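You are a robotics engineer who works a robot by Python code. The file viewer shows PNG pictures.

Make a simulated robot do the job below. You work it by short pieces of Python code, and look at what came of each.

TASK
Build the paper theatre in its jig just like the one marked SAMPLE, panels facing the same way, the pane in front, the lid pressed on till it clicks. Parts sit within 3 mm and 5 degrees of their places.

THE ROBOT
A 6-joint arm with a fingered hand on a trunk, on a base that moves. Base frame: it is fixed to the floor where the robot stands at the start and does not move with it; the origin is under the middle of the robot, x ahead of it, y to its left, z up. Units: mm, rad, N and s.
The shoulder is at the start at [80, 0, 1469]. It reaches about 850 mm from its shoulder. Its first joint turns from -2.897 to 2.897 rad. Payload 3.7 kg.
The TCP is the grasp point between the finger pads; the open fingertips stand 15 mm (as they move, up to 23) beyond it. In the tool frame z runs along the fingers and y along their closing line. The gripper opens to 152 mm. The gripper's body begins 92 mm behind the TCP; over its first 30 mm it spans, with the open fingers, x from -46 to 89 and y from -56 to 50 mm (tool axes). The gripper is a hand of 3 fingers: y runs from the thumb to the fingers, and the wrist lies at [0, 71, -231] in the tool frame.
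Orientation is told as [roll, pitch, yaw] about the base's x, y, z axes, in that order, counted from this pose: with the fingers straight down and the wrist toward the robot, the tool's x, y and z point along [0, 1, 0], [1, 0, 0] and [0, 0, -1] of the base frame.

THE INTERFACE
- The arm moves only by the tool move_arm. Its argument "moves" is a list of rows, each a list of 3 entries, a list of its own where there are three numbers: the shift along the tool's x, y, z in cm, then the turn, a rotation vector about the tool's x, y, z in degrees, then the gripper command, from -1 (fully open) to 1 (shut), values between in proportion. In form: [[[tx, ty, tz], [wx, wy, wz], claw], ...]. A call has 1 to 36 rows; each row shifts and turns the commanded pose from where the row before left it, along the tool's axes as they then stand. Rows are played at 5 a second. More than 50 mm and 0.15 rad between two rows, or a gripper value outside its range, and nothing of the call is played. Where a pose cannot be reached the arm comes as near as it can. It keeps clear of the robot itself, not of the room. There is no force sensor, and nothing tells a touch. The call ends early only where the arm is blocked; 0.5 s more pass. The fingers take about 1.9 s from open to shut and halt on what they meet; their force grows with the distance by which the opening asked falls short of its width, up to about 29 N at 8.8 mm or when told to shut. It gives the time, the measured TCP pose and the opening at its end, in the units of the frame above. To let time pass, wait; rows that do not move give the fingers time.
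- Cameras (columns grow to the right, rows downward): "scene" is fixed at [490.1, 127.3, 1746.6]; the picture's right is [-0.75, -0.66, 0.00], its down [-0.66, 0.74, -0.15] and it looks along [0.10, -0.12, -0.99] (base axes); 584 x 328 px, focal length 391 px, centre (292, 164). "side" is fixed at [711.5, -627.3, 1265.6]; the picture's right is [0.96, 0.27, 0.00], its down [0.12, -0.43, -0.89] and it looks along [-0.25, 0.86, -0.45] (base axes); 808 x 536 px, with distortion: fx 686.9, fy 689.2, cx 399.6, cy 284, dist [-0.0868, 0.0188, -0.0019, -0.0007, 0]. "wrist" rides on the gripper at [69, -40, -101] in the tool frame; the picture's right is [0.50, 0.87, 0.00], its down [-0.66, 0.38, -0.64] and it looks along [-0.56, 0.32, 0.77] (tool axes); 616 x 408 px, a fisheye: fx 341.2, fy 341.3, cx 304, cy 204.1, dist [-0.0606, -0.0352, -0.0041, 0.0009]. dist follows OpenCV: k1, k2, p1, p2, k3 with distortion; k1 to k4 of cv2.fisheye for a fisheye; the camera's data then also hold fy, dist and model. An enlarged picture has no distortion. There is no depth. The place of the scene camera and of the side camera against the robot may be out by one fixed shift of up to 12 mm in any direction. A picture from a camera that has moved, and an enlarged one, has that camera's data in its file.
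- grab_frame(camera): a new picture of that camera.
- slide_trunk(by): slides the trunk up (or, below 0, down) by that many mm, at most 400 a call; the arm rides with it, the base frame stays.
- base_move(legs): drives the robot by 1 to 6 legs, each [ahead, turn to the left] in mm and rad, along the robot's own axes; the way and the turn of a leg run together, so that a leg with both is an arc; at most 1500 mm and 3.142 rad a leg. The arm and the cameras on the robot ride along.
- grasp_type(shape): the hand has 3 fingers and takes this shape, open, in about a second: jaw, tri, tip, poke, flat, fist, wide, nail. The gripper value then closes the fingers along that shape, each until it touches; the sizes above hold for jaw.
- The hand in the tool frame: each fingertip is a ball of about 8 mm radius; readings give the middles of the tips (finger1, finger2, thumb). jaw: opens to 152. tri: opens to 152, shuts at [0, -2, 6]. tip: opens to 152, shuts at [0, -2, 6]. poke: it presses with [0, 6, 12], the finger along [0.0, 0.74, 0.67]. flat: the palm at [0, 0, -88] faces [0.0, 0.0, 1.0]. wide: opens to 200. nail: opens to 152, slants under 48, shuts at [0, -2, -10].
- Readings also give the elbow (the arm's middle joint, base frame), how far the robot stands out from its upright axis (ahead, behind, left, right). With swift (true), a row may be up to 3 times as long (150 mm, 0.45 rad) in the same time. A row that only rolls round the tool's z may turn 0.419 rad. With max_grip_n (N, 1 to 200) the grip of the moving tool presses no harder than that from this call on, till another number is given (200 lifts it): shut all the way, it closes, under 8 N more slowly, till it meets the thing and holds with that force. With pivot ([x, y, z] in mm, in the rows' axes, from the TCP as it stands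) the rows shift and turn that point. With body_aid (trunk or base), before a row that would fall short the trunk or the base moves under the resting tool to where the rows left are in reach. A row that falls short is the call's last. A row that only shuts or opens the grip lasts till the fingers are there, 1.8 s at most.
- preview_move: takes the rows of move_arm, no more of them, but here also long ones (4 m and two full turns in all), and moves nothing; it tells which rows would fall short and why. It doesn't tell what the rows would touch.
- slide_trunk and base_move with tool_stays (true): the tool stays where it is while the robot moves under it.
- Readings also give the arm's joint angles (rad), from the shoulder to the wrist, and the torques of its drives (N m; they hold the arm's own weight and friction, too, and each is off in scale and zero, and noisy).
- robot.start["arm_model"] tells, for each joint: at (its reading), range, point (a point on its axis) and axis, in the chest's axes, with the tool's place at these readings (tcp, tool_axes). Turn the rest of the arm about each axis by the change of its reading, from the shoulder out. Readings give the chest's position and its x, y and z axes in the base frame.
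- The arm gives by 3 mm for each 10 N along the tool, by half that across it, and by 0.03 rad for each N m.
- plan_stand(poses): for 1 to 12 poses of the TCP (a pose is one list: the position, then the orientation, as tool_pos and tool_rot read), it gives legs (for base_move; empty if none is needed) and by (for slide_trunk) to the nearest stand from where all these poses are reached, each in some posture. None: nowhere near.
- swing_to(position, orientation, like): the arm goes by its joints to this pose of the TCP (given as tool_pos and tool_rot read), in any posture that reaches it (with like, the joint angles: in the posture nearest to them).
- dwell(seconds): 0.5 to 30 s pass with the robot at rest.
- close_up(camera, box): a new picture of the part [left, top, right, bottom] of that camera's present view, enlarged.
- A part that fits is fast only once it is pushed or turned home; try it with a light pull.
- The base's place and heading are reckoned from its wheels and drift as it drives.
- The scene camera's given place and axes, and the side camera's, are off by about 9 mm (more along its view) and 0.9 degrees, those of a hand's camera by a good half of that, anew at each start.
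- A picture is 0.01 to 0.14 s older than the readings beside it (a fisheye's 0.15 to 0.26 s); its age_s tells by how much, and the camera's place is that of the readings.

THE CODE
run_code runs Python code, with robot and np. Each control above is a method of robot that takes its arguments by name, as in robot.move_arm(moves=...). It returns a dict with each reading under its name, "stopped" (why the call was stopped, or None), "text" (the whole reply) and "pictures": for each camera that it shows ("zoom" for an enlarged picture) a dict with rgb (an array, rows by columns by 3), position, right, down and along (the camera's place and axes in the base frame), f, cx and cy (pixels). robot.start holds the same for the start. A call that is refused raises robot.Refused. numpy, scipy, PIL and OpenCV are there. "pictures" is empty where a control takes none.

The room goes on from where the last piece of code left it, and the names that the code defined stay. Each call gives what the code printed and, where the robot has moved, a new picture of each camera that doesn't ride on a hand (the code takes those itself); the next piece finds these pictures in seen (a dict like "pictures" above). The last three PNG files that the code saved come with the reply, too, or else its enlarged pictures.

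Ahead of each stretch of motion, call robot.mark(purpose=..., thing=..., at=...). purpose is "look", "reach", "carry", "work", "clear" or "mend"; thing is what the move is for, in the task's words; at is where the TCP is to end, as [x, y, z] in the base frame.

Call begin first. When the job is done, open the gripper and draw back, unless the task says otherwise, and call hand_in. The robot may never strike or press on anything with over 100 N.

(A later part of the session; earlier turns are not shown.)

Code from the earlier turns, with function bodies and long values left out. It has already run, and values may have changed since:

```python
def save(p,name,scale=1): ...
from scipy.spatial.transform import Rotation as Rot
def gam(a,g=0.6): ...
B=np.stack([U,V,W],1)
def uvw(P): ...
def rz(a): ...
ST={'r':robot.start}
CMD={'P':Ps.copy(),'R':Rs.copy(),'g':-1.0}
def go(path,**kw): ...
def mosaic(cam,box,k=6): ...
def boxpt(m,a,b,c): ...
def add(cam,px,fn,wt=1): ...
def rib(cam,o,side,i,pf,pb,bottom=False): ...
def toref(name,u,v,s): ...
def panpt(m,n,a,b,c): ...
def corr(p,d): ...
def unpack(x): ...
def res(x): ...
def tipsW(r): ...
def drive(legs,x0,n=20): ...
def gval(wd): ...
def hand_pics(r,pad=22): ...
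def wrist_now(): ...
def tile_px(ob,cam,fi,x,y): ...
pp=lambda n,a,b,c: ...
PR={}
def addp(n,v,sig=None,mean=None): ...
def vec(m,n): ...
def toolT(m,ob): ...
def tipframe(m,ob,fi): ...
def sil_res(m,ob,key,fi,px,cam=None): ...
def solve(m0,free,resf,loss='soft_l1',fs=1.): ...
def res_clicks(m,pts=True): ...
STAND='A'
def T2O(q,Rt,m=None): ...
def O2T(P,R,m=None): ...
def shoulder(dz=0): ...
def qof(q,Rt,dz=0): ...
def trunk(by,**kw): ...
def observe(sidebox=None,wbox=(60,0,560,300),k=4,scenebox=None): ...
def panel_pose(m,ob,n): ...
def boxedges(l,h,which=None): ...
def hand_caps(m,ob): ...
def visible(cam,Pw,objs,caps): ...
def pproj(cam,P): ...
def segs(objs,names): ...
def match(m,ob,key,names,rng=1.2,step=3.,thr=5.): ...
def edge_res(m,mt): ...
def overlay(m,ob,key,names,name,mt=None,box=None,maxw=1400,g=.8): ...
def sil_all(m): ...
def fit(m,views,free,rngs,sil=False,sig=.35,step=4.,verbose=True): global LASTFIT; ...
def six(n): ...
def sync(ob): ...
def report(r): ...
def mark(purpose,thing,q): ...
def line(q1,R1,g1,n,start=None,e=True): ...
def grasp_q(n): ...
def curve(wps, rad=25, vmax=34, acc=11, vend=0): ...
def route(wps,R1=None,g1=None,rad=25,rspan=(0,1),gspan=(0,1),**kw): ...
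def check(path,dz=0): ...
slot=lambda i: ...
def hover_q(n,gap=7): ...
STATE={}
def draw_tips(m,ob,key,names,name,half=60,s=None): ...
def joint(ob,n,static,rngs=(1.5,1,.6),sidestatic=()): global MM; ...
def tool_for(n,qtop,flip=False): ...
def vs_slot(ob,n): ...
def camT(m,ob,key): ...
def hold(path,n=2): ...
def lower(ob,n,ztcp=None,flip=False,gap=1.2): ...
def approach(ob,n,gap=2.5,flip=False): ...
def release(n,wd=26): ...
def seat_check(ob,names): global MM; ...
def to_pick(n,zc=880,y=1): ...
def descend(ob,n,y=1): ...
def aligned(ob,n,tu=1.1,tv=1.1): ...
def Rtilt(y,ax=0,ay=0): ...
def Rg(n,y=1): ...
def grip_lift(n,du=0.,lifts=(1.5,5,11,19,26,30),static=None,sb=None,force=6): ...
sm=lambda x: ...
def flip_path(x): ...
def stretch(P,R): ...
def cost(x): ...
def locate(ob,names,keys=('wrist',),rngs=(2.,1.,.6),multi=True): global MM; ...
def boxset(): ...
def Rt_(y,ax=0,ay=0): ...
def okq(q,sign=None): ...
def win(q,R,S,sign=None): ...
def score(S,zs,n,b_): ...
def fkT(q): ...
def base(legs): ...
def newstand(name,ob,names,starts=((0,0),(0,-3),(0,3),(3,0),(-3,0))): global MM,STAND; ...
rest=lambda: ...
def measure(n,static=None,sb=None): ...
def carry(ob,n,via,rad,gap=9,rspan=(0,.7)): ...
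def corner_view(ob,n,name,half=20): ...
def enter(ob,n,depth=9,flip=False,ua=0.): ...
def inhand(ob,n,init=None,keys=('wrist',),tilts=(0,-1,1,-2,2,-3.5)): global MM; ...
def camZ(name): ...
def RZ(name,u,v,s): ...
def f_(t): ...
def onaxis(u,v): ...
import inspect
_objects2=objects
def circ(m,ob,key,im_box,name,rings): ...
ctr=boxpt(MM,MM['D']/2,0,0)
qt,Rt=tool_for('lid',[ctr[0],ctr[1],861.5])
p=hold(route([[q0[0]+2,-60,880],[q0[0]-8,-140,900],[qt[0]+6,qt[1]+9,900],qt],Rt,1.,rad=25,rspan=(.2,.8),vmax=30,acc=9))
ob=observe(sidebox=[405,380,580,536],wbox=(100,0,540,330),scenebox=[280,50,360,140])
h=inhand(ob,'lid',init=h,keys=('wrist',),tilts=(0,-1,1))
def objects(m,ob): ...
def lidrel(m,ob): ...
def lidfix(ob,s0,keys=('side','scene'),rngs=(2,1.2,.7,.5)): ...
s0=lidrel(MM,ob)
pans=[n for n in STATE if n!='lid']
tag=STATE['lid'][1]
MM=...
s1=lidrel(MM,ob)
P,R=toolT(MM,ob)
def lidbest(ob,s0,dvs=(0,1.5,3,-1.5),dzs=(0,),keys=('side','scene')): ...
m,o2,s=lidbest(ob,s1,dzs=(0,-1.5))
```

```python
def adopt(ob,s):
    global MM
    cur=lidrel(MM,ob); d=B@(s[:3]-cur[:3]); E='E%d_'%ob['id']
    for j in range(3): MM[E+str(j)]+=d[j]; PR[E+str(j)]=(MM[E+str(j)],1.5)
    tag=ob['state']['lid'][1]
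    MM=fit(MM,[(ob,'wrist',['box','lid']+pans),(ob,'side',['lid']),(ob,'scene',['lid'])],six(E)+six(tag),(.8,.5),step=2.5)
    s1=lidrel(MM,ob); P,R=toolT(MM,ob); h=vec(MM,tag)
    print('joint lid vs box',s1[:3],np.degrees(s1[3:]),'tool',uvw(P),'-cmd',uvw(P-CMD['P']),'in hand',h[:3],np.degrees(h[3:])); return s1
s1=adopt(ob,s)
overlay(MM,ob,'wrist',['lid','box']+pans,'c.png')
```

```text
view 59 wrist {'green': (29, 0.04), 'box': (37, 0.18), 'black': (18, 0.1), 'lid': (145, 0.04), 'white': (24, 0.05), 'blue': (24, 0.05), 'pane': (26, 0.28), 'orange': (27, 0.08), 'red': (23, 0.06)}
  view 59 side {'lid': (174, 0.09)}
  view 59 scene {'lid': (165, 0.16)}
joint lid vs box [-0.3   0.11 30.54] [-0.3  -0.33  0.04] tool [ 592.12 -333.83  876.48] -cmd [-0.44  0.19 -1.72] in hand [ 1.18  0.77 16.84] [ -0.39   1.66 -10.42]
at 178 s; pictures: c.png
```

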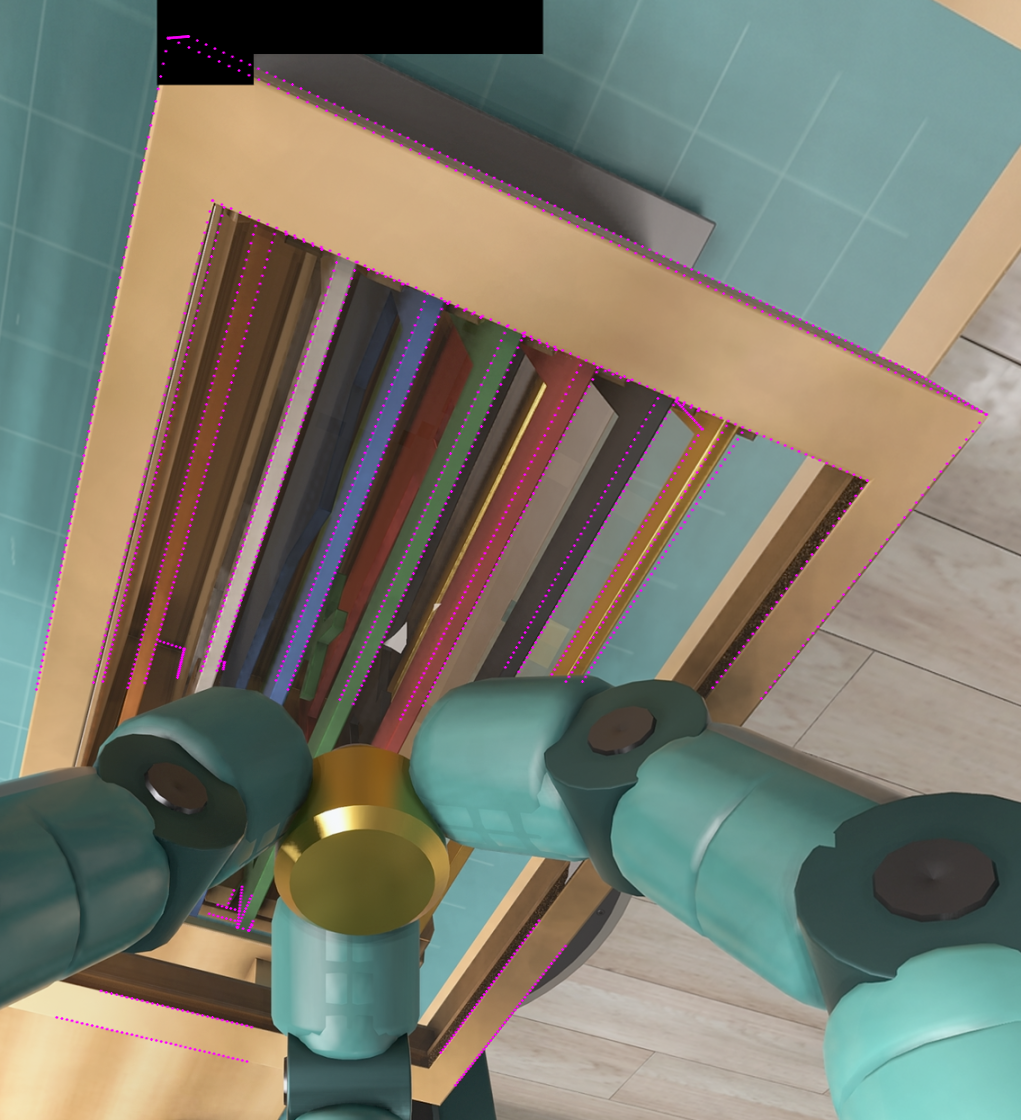

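```python
sync(ob)
qt,Rt=tool_for('lid',[ctr[0],ctr[1],ctr[2]+18.]); print(qt,uvw(CMD['P']))
p=hold(line(qt,Rt,1.,4),1)
mark('carry','lid',[qt[0],qt[1],857])
r=go(p)
def look_lid(h,s_guess=None,dvs=(0,1.5,-1.5),dzs=(0,)):
    global ob
    ob=observe(sidebox=[405,390,580,536],wbox=(130,0,500,290),scenebox=[280,50,360,140])
    h=inhand(ob,'lid',init=h,keys=('wrist',),tilts=(0,))
    P,R=toolT(MM,ob); E='E%d_'%ob['id']; 
    if s_guess is None:
        for j in range(3): MM[E+str(j)]=(CMD['P']-P)[j]
        s0=lidrel(MM,ob)
    else: s0=np.array(s_guess,float)
    m,o2,s=lidbest(ob,s0,dvs,dzs)
    overlay(m,o2,'side',['lid'],'a.png');overlay(m,o2,'scene',['lid'],'b.png')
    s1=adopt(ob,s); overlay(MM,ob,'wrist',['lid','box']+pans,'c.png')
    return vec(MM,ob['state']['lid'][1]),s1
h,s=look_lid(vec(MM,STATE['lid'][1]))
```

```text
[ 592.52 -334.04  863.94] [ 592.12 -333.83  876.48]
t 178.9 stopped None T [ 591.45 -335.59  864.97] w 17.6 q [-0.204, 0.527, 0.0, 1.299, 0.604, -1.452, 2.18] chest z 1340.4
   reading - cmd [-1.07 -1.56  1.03] [ 0.2  -0.17  0.15] tips [[14.9, 9.4, 5.0], [-13.5, 7.7, 6.0], [-0.3, -15.4, 6.4]]
inliers 150 in hand [ 1.19  0.84 16.67] [ -0.34   1.81 -10.44]
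0 0 [149, 117] [-0.22  0.17 18.92] [ 0.2  -0.3   0.01]
1.5 0 [149, 117] [-0.2   0.17 18.93] [ 0.2  -0.27  0.02]
-1.5 0 [87, 98] [ 0.01 -0.55 16.27] [ 0.48 -0.23  0.11]
  view 60 wrist {'green': (34, 0.05), 'box': (40, 0.06), 'black': (17, 0.12), 'lid': (145, 0.06), 'white': (24, 0.04), 'blue': (31, 0.05), 'pane': (34, 0.18), 'orange': (26, 0.04), 'red': (18, 0.03)}
  view 60 side {'lid': (148, 0.09)}
  view 60 scene {'lid': (166, 0.18)}
joint lid vs box [-0.21  0.17 18.98] [ 0.21 -0.15  0.05] tool [ 592.28 -333.92  864.91] -cmd [-0.23  0.11  0.97] in hand [ 1.19  0.8  16.82] [ -0.4    1.68 -10.4 ]
at 179 s; pictures: scene, side, a.png, b.png, c.png
```

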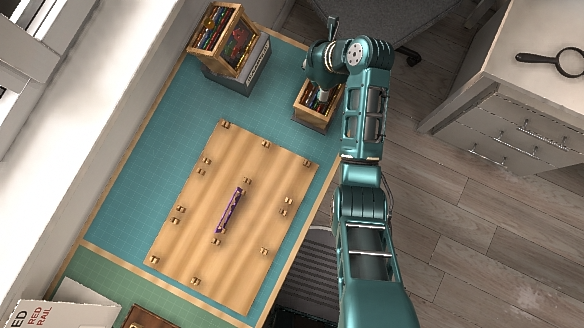

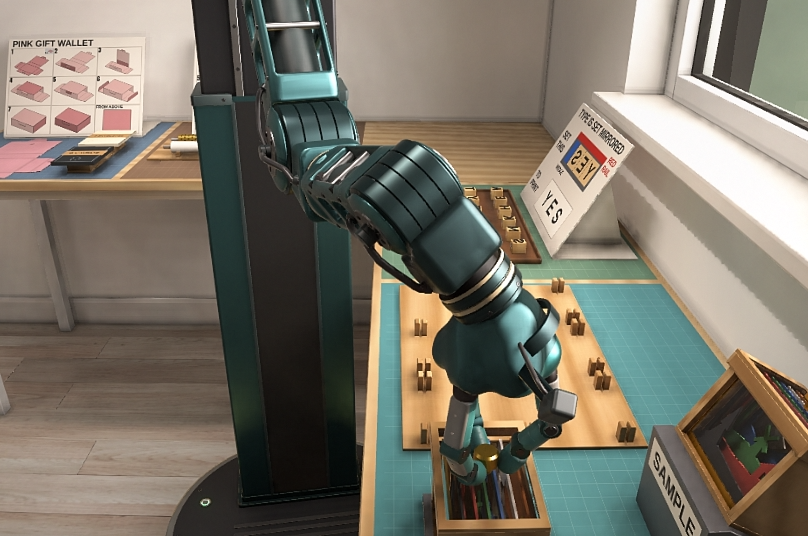

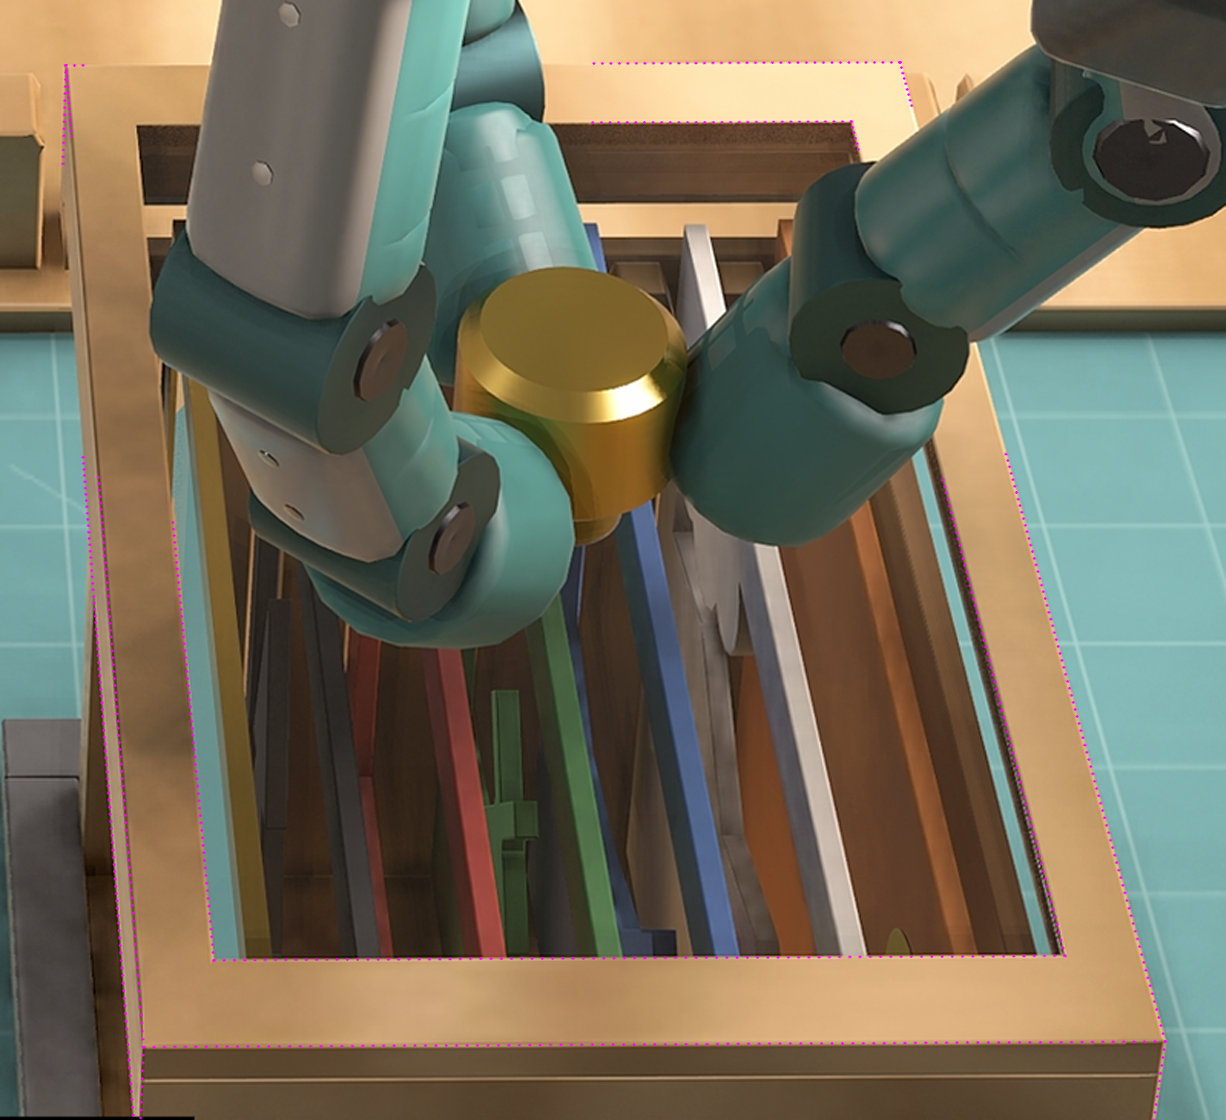

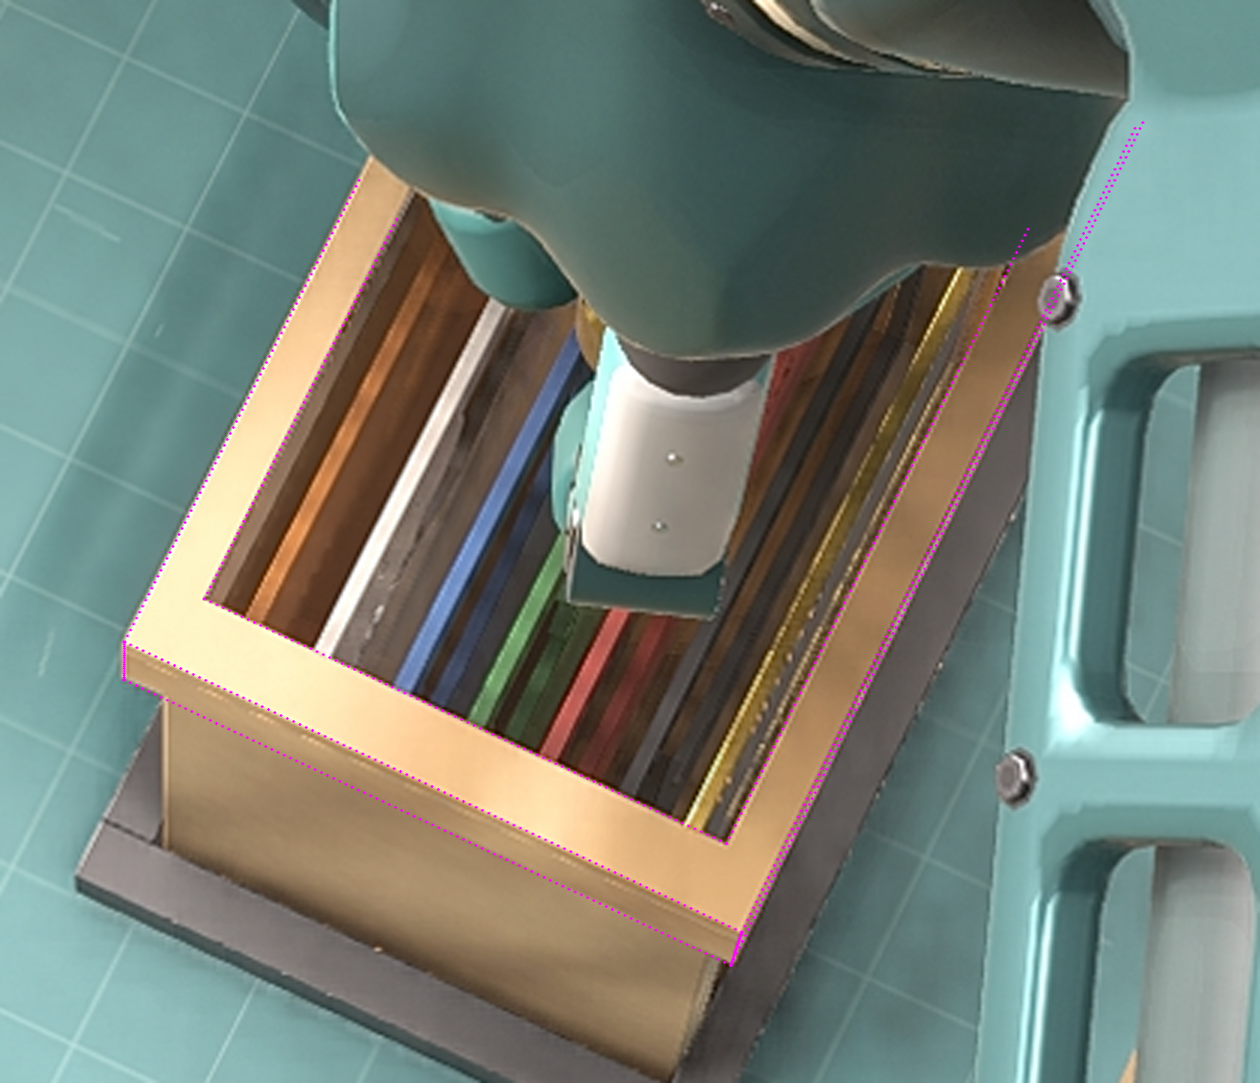

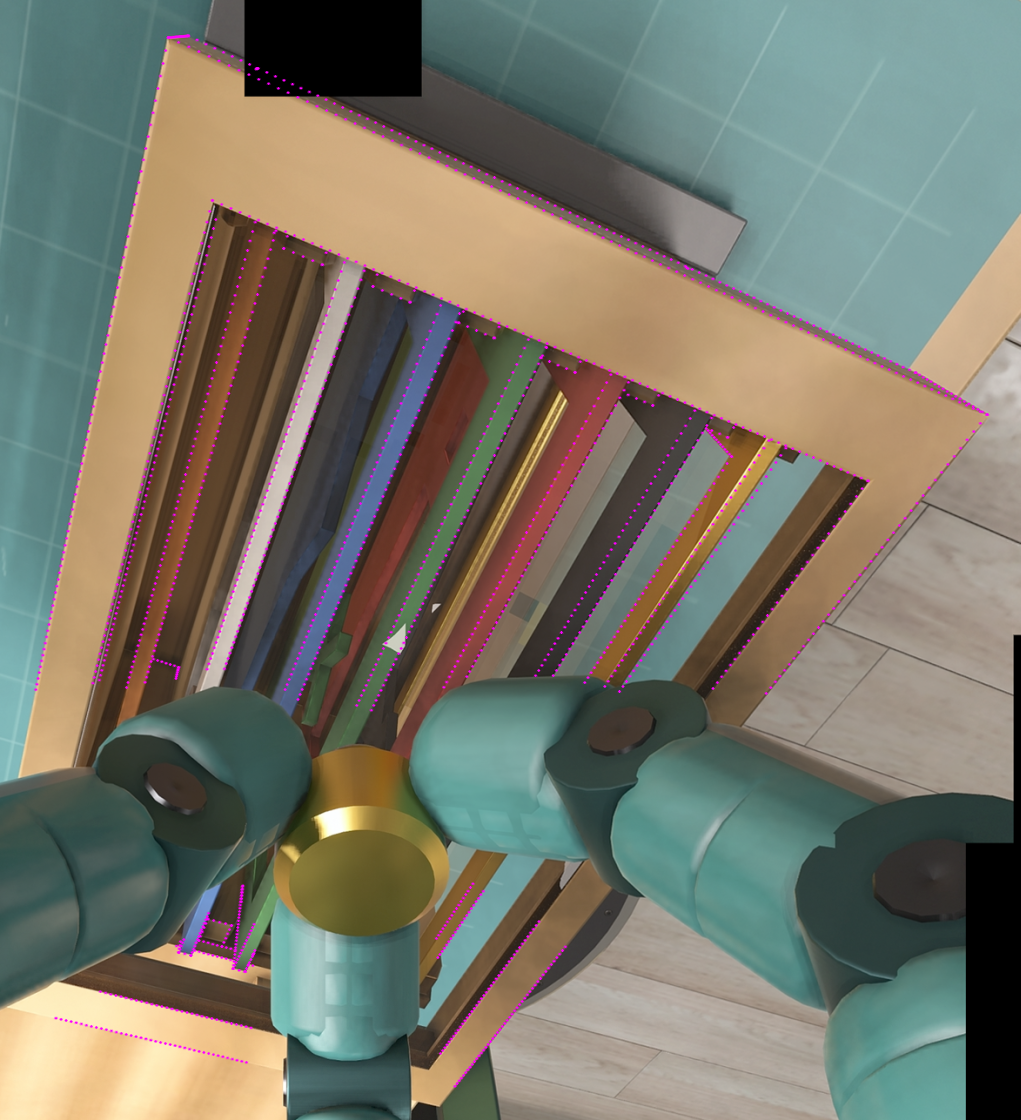

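```python
sync(ob)
print(ST['r']['joint torques']); tq_free=np.array(ST['r']['joint torques'])
qt,Rt=tool_for('lid',[ctr[0],ctr[1],ctr[2]+10.]); print(qt,uvw(CMD['P']))
p=hold(line(qt,Rt,1.,4),1)
mark('carry','lid',qt)
r=go(p); print(r['joint torques'],np.array(r['joint torques'])-tq_free)
h,s=look_lid(h,s_guess=[0,0,12,0,0,0],dvs=(0,),dzs=(0,-1.5,1.5,3))
```

```text
[-0.23, 10.86, -0.2, 7.56, 0.76, 0.34, -0.1]
[ 592.54 -334.04  855.93] [ 592.28 -333.92  864.91]
t 180.4 stopped None T [ 591.72 -334.52  858.07] w 17.3 q [-0.211, 0.524, 0.0, 1.276, 0.595, -1.428, 2.168] chest z 1340.4
   reading - cmd [-0.82 -0.49  2.15] [-0.28  0.21  0.07] tips [[14.9, 9.4, 5.0], [-13.5, 7.7, 6.0], [-0.5, -14.6, 6.4]]
[-0.57, 9.89, -0.24, 5.64, 0.66, 0.26, -0.1] [-0.34 -0.97 -0.04 -1.92 -0.1  -0.08  0.  ]
inliers 202 in hand [ 1.13  1.03 16.13] [ -0.12   1.61 -10.49]
0 0 [132, 105] [ 0.38  0.12 12.18] [-0.   -0.04  0.03]
0 -1.5 [131, 103] [ 0.39  0.12 12.18] [ 0.   -0.04  0.01]
0 1.5 [131, 104] [ 0.39  0.12 12.17] [-0.   -0.04  0.01]
0 3 [91, 128] [ 0.25  0.25 13.3 ] [-0.82  0.5  -0.15]
  view 61 wrist {'green': (31, 0.06), 'box': (50, 0.02), 'black': (15, 0.09), 'lid': (144, 0.06), 'white': (22, 0.01), 'blue': (35, 0.06), 'pane': (38, 0.11), 'orange': (40, 0.02), 'red': (16, 0.07)}
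  view 61 side {'lid': (143, 0.07)}
  view 61 scene {'lid': (162, 0.19)}
joint lid vs box [ 0.36  0.1  12.22] [-0.03  0.07  0.06] tool [ 593.11 -333.94  857.58] -cmd [0.57 0.09 1.65] in hand [ 1.12  0.94 16.26] [ -0.25   1.44 -10.46]
at 180 s; pictures: scene, side, a.png, b.png, c.png
```

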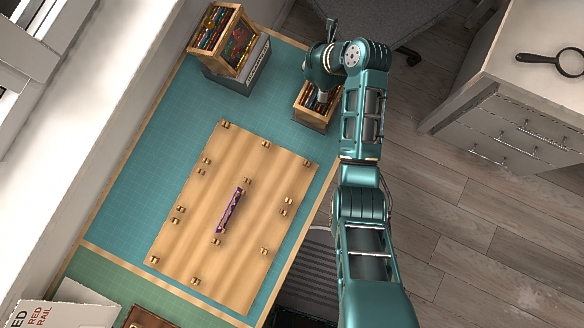

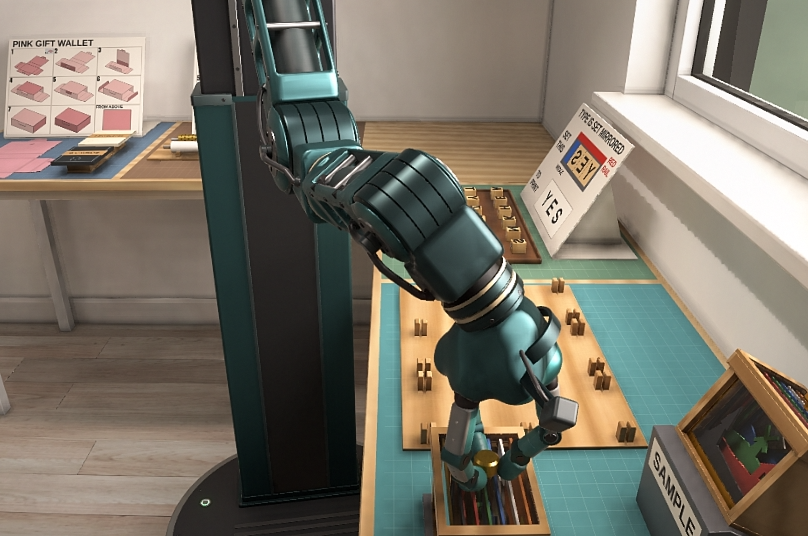

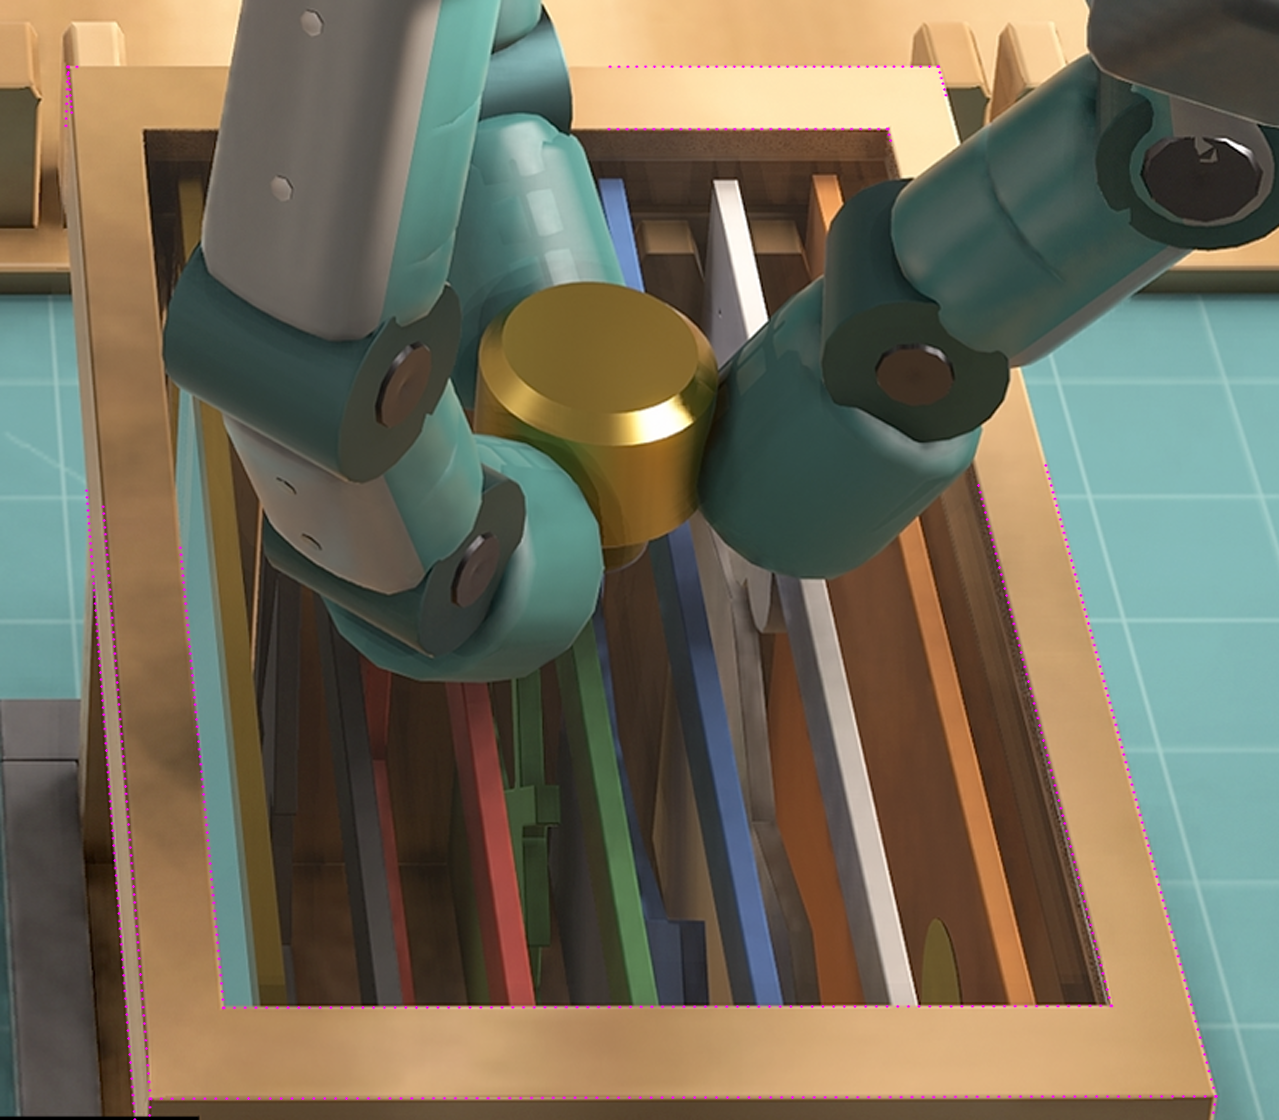

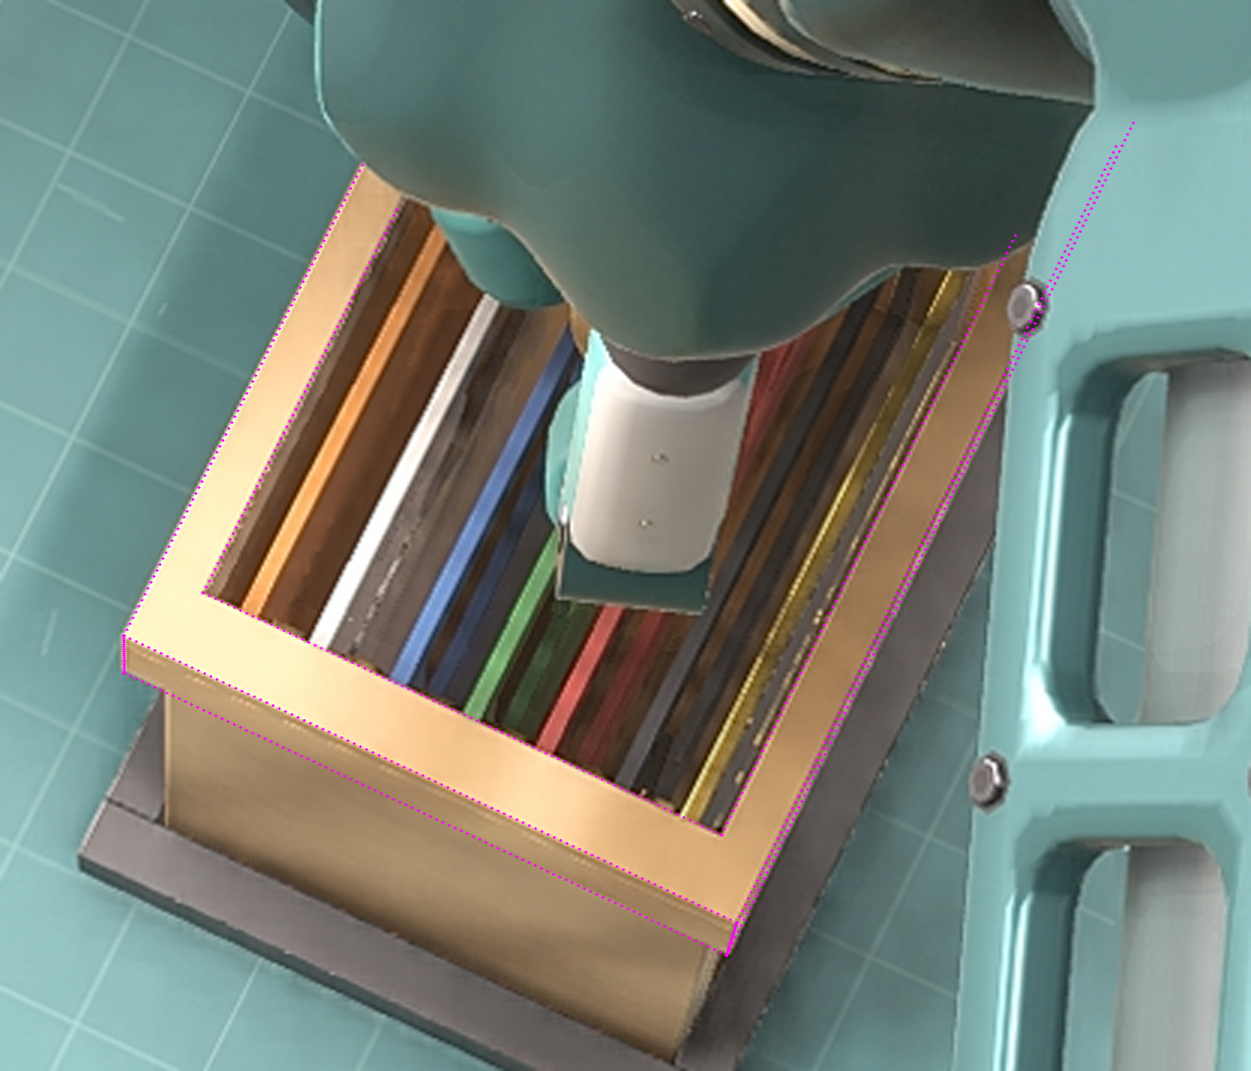

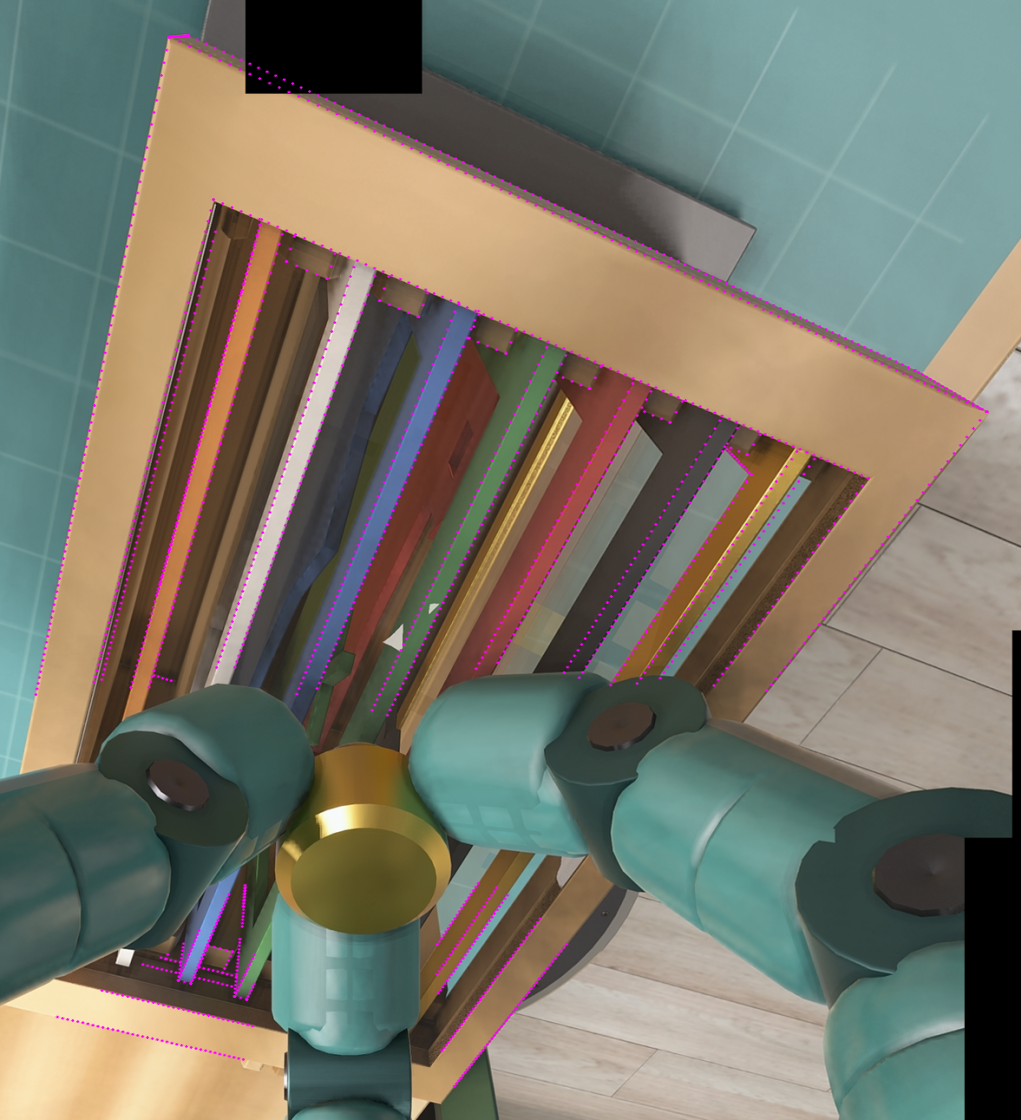

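```python
ob_rest=ob; s_rest=s.copy()
def nudge(d,n=3,g=None,k=1,**kw):
    q=uvw(CMD['P'])+np.array(d,float); g=CMD['g'] if g is None else g
    p=line(q,CMD['R'],g,n); r=go(hold(p,k) if k else p,**kw)
    print('dtorque',np.array(r['joint torques'])-tq_free); return r
mark('work','lid',uvw(CMD['P'])+[0,0,-1])
r=nudge([-.3,0,-5.5],4)
h,s=look_lid(h,s_guess=[0.3,0.1,11,0,0,0],dvs=(0,),dzs=(0,-1.5,1.2))
```

```text
t 181.9 stopped None T [ 592.76 -334.47  857.67] w 17.4 q [-0.209, 0.524, 0.0, 1.272, 0.599, -1.421, 2.161] chest z 1341.4
   reading - cmd [ 0.52 -0.44  7.25] [-0.38 -0.    0.07] tips [[14.9, 9.4, 5.0], [-13.5, 7.7, 6.0], [-0.5, -14.6, 6.4]]
dtorque [-0.1  -3.69  0.02 -4.7  -0.9  -0.27 -0.02]
inliers 174 in hand [ 1.05  1.2  15.61] [ -0.19   1.4  -10.46]
0 0 [138, 105] [ 0.39  0.09 12.04] [ 0.01 -0.02  0.02]
0 -1.5 [115, 109] [ 0.45 -0.5  11.17] [-1.33 -0.01 -0.06]
0 1.2 [138, 105] [ 0.39  0.09 12.04] [ 0.01 -0.03  0.02]
  view 62 wrist {'green': (31, 0.06), 'box': (50, 0.04), 'black': (15, 0.07), 'lid': (143, 0.05), 'white': (22, 0.02), 'blue': (35, 0.07), 'pane': (39, 0.14), 'orange': (40, 0.03), 'red': (16, 0.05)}
  view 62 side {'lid': (141, 0.1)}
  view 62 scene {'lid': (160, 0.19)}
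joint lid vs box [ 0.35  0.06 12.09] [-0.01  0.05  0.05] tool [ 593.14 -334.04  856.85] -cmd [ 0.9  -0.    6.42] in hand [ 1.02  1.05 15.66] [ -0.39   1.31 -10.45]
at 182 s; pictures: scene, side, a.png, b.png, c.png
```

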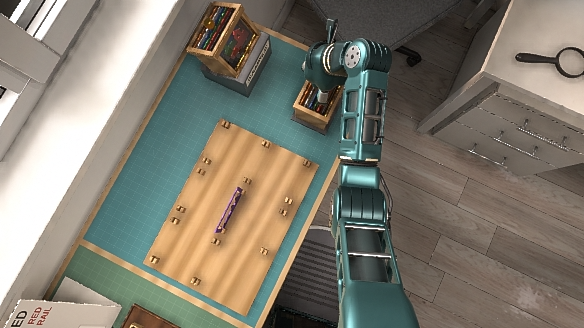

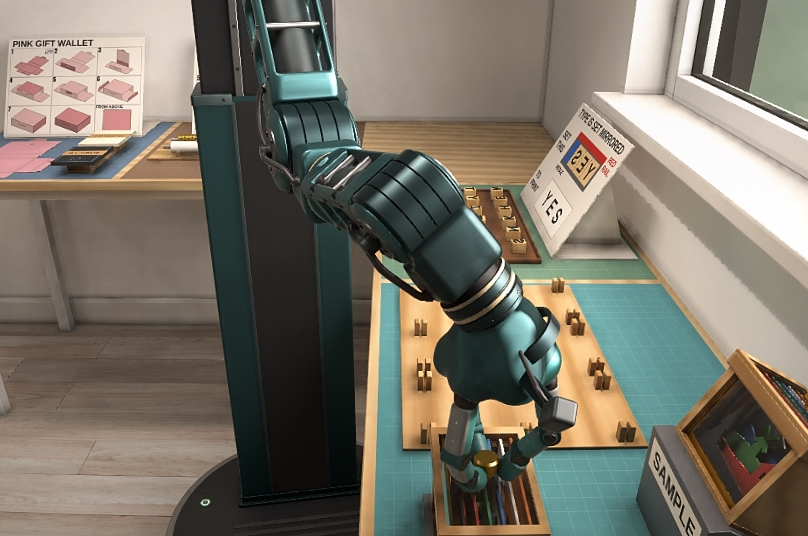

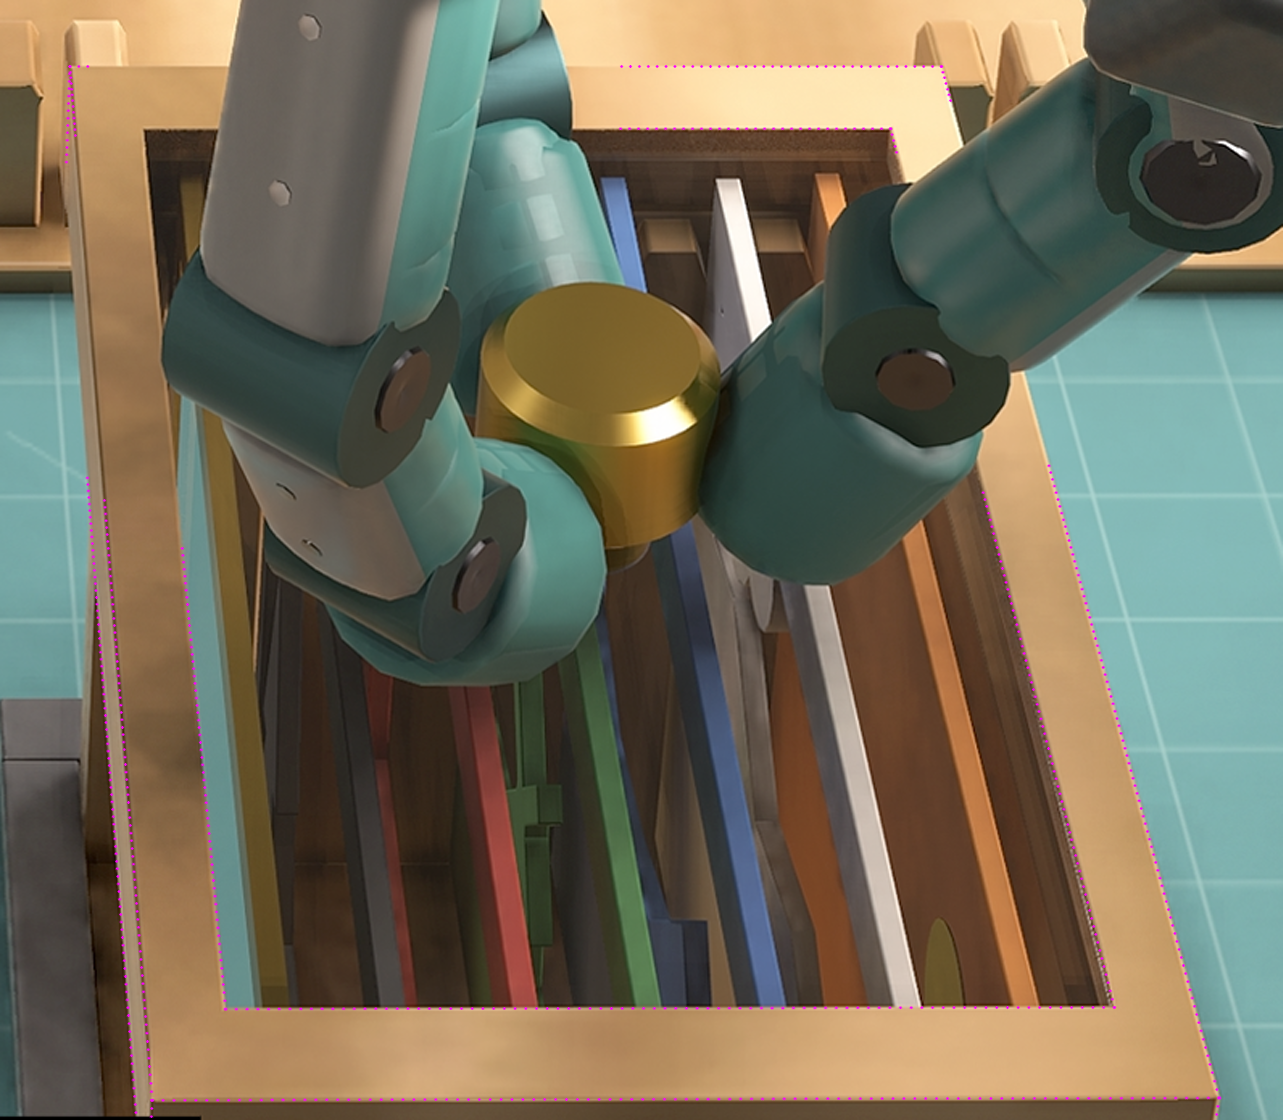

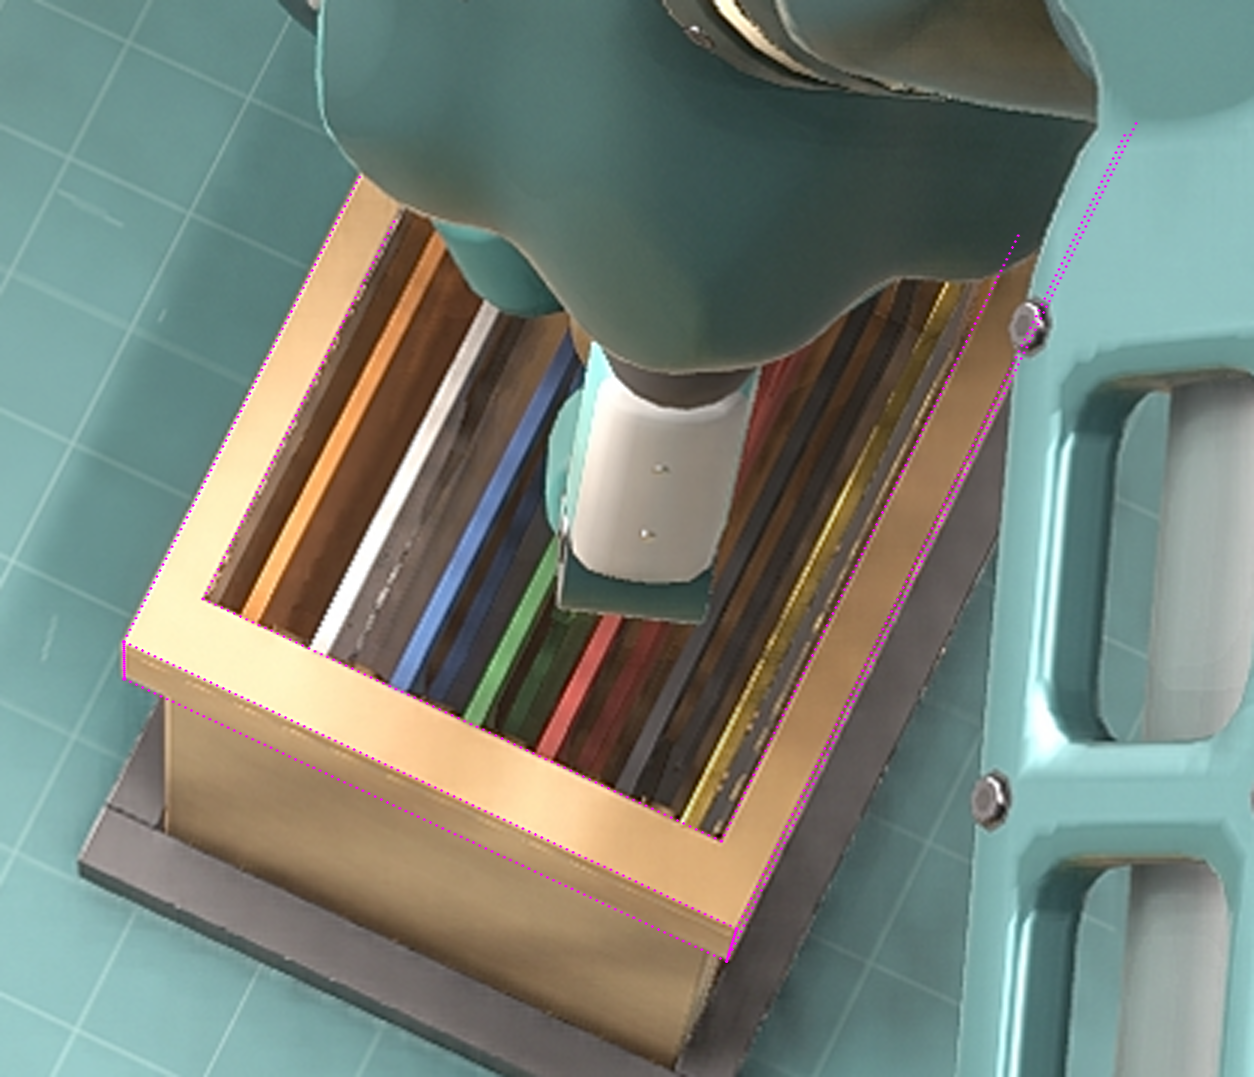

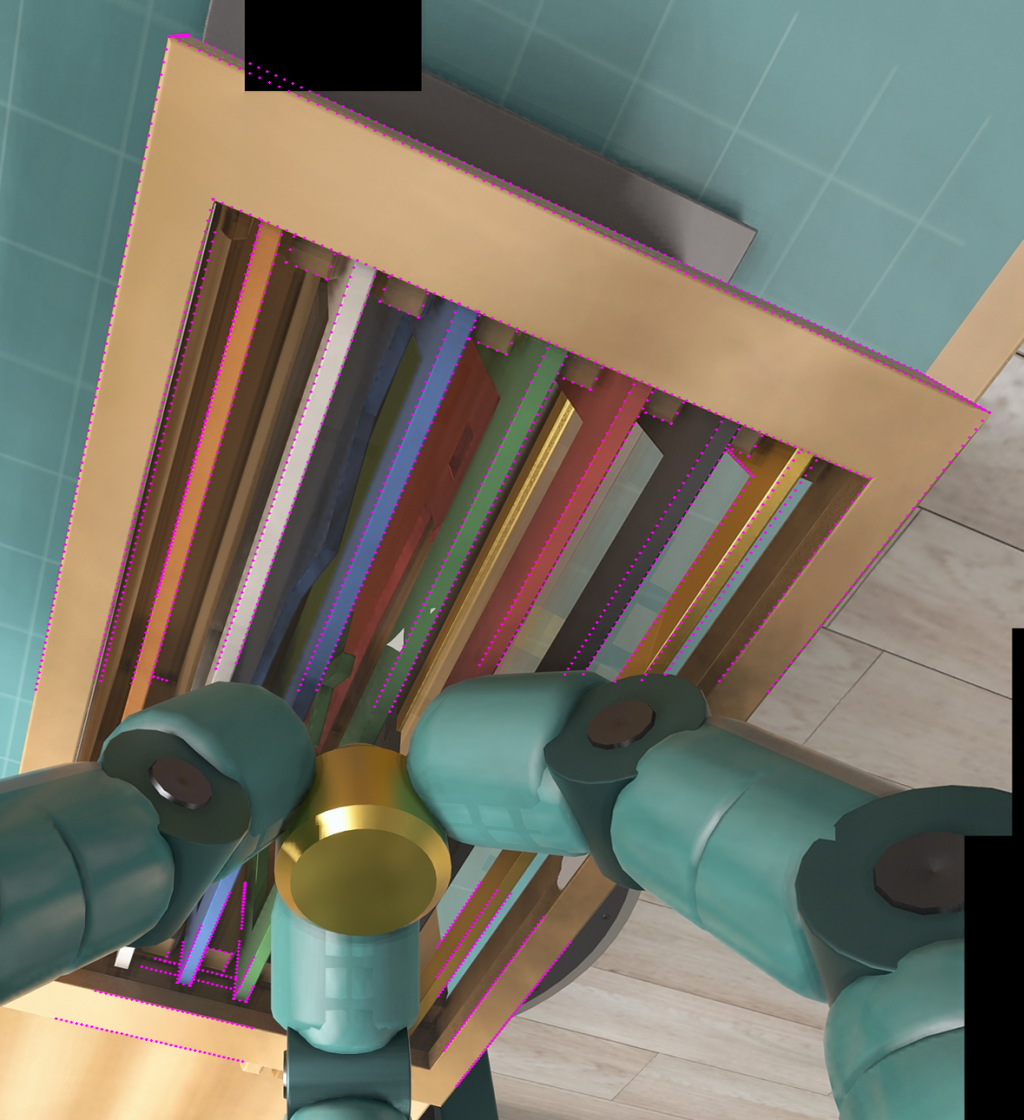

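```python
ob_p1=ob
smp=dict(r=ST['r'],stand=STAND,id=ob['id'],state={})
smp['side']=mosaic('side',[630,335,808,536]); smp['scene']=mosaic('scene',[178,0,282,105])
save(gam(smp['side']['rgb'],.7),'a.png',1.2); save(gam(smp['scene']['rgb'],.7),'b.png',2)
print(smp['side']['rgb'].shape,smp['scene']['rgb'].shape)
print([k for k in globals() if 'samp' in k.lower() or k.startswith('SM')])
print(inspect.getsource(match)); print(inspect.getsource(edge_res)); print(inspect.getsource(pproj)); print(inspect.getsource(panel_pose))
```

```text
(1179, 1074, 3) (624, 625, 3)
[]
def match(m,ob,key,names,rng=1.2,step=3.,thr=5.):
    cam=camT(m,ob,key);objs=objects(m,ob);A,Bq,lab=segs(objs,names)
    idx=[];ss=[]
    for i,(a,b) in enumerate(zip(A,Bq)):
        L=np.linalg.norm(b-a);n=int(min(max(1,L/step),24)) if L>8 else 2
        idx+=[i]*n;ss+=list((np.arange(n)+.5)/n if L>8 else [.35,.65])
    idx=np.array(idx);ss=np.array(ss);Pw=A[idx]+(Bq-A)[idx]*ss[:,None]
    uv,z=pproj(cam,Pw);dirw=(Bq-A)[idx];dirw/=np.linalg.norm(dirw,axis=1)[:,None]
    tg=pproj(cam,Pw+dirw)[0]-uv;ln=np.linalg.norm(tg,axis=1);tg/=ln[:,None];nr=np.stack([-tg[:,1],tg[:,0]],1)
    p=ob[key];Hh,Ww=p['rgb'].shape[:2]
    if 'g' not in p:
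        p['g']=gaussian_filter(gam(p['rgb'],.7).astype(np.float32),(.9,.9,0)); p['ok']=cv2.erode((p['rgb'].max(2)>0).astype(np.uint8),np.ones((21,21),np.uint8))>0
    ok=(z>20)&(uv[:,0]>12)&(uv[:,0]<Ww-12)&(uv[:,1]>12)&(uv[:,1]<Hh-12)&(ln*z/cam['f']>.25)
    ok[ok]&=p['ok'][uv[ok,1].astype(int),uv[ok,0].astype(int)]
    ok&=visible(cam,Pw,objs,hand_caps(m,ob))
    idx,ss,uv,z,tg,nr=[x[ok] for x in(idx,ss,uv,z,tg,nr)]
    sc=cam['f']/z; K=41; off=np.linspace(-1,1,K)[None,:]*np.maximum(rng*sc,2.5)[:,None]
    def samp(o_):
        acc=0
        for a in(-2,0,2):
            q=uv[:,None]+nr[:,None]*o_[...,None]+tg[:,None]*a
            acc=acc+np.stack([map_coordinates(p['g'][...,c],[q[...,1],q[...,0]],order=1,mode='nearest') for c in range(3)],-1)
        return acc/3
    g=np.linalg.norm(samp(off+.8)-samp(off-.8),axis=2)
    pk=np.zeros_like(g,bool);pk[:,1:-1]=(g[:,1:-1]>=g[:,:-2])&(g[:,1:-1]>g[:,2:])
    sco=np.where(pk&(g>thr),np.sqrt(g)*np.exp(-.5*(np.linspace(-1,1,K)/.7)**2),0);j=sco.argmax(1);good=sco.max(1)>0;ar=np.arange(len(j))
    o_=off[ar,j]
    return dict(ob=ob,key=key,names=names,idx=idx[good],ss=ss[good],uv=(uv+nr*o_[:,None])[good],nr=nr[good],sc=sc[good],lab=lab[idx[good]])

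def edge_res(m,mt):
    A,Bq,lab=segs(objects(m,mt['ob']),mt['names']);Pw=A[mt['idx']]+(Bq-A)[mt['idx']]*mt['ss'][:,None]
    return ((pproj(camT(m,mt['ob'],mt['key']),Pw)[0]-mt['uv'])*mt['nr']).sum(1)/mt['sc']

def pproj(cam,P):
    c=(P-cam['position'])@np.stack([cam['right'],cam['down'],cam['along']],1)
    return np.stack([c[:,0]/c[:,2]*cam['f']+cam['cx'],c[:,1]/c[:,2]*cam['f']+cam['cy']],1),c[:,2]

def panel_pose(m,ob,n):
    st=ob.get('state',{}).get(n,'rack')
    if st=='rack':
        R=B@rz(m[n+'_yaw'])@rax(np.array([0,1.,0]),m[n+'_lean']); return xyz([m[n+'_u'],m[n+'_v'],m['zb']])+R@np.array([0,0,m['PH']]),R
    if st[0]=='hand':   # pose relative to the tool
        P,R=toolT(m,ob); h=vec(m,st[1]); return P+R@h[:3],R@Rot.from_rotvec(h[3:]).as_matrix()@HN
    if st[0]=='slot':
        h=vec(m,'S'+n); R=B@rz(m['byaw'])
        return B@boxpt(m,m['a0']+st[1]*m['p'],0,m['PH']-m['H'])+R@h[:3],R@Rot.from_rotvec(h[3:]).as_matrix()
at 182 s; pictures: a.png, b.png
```

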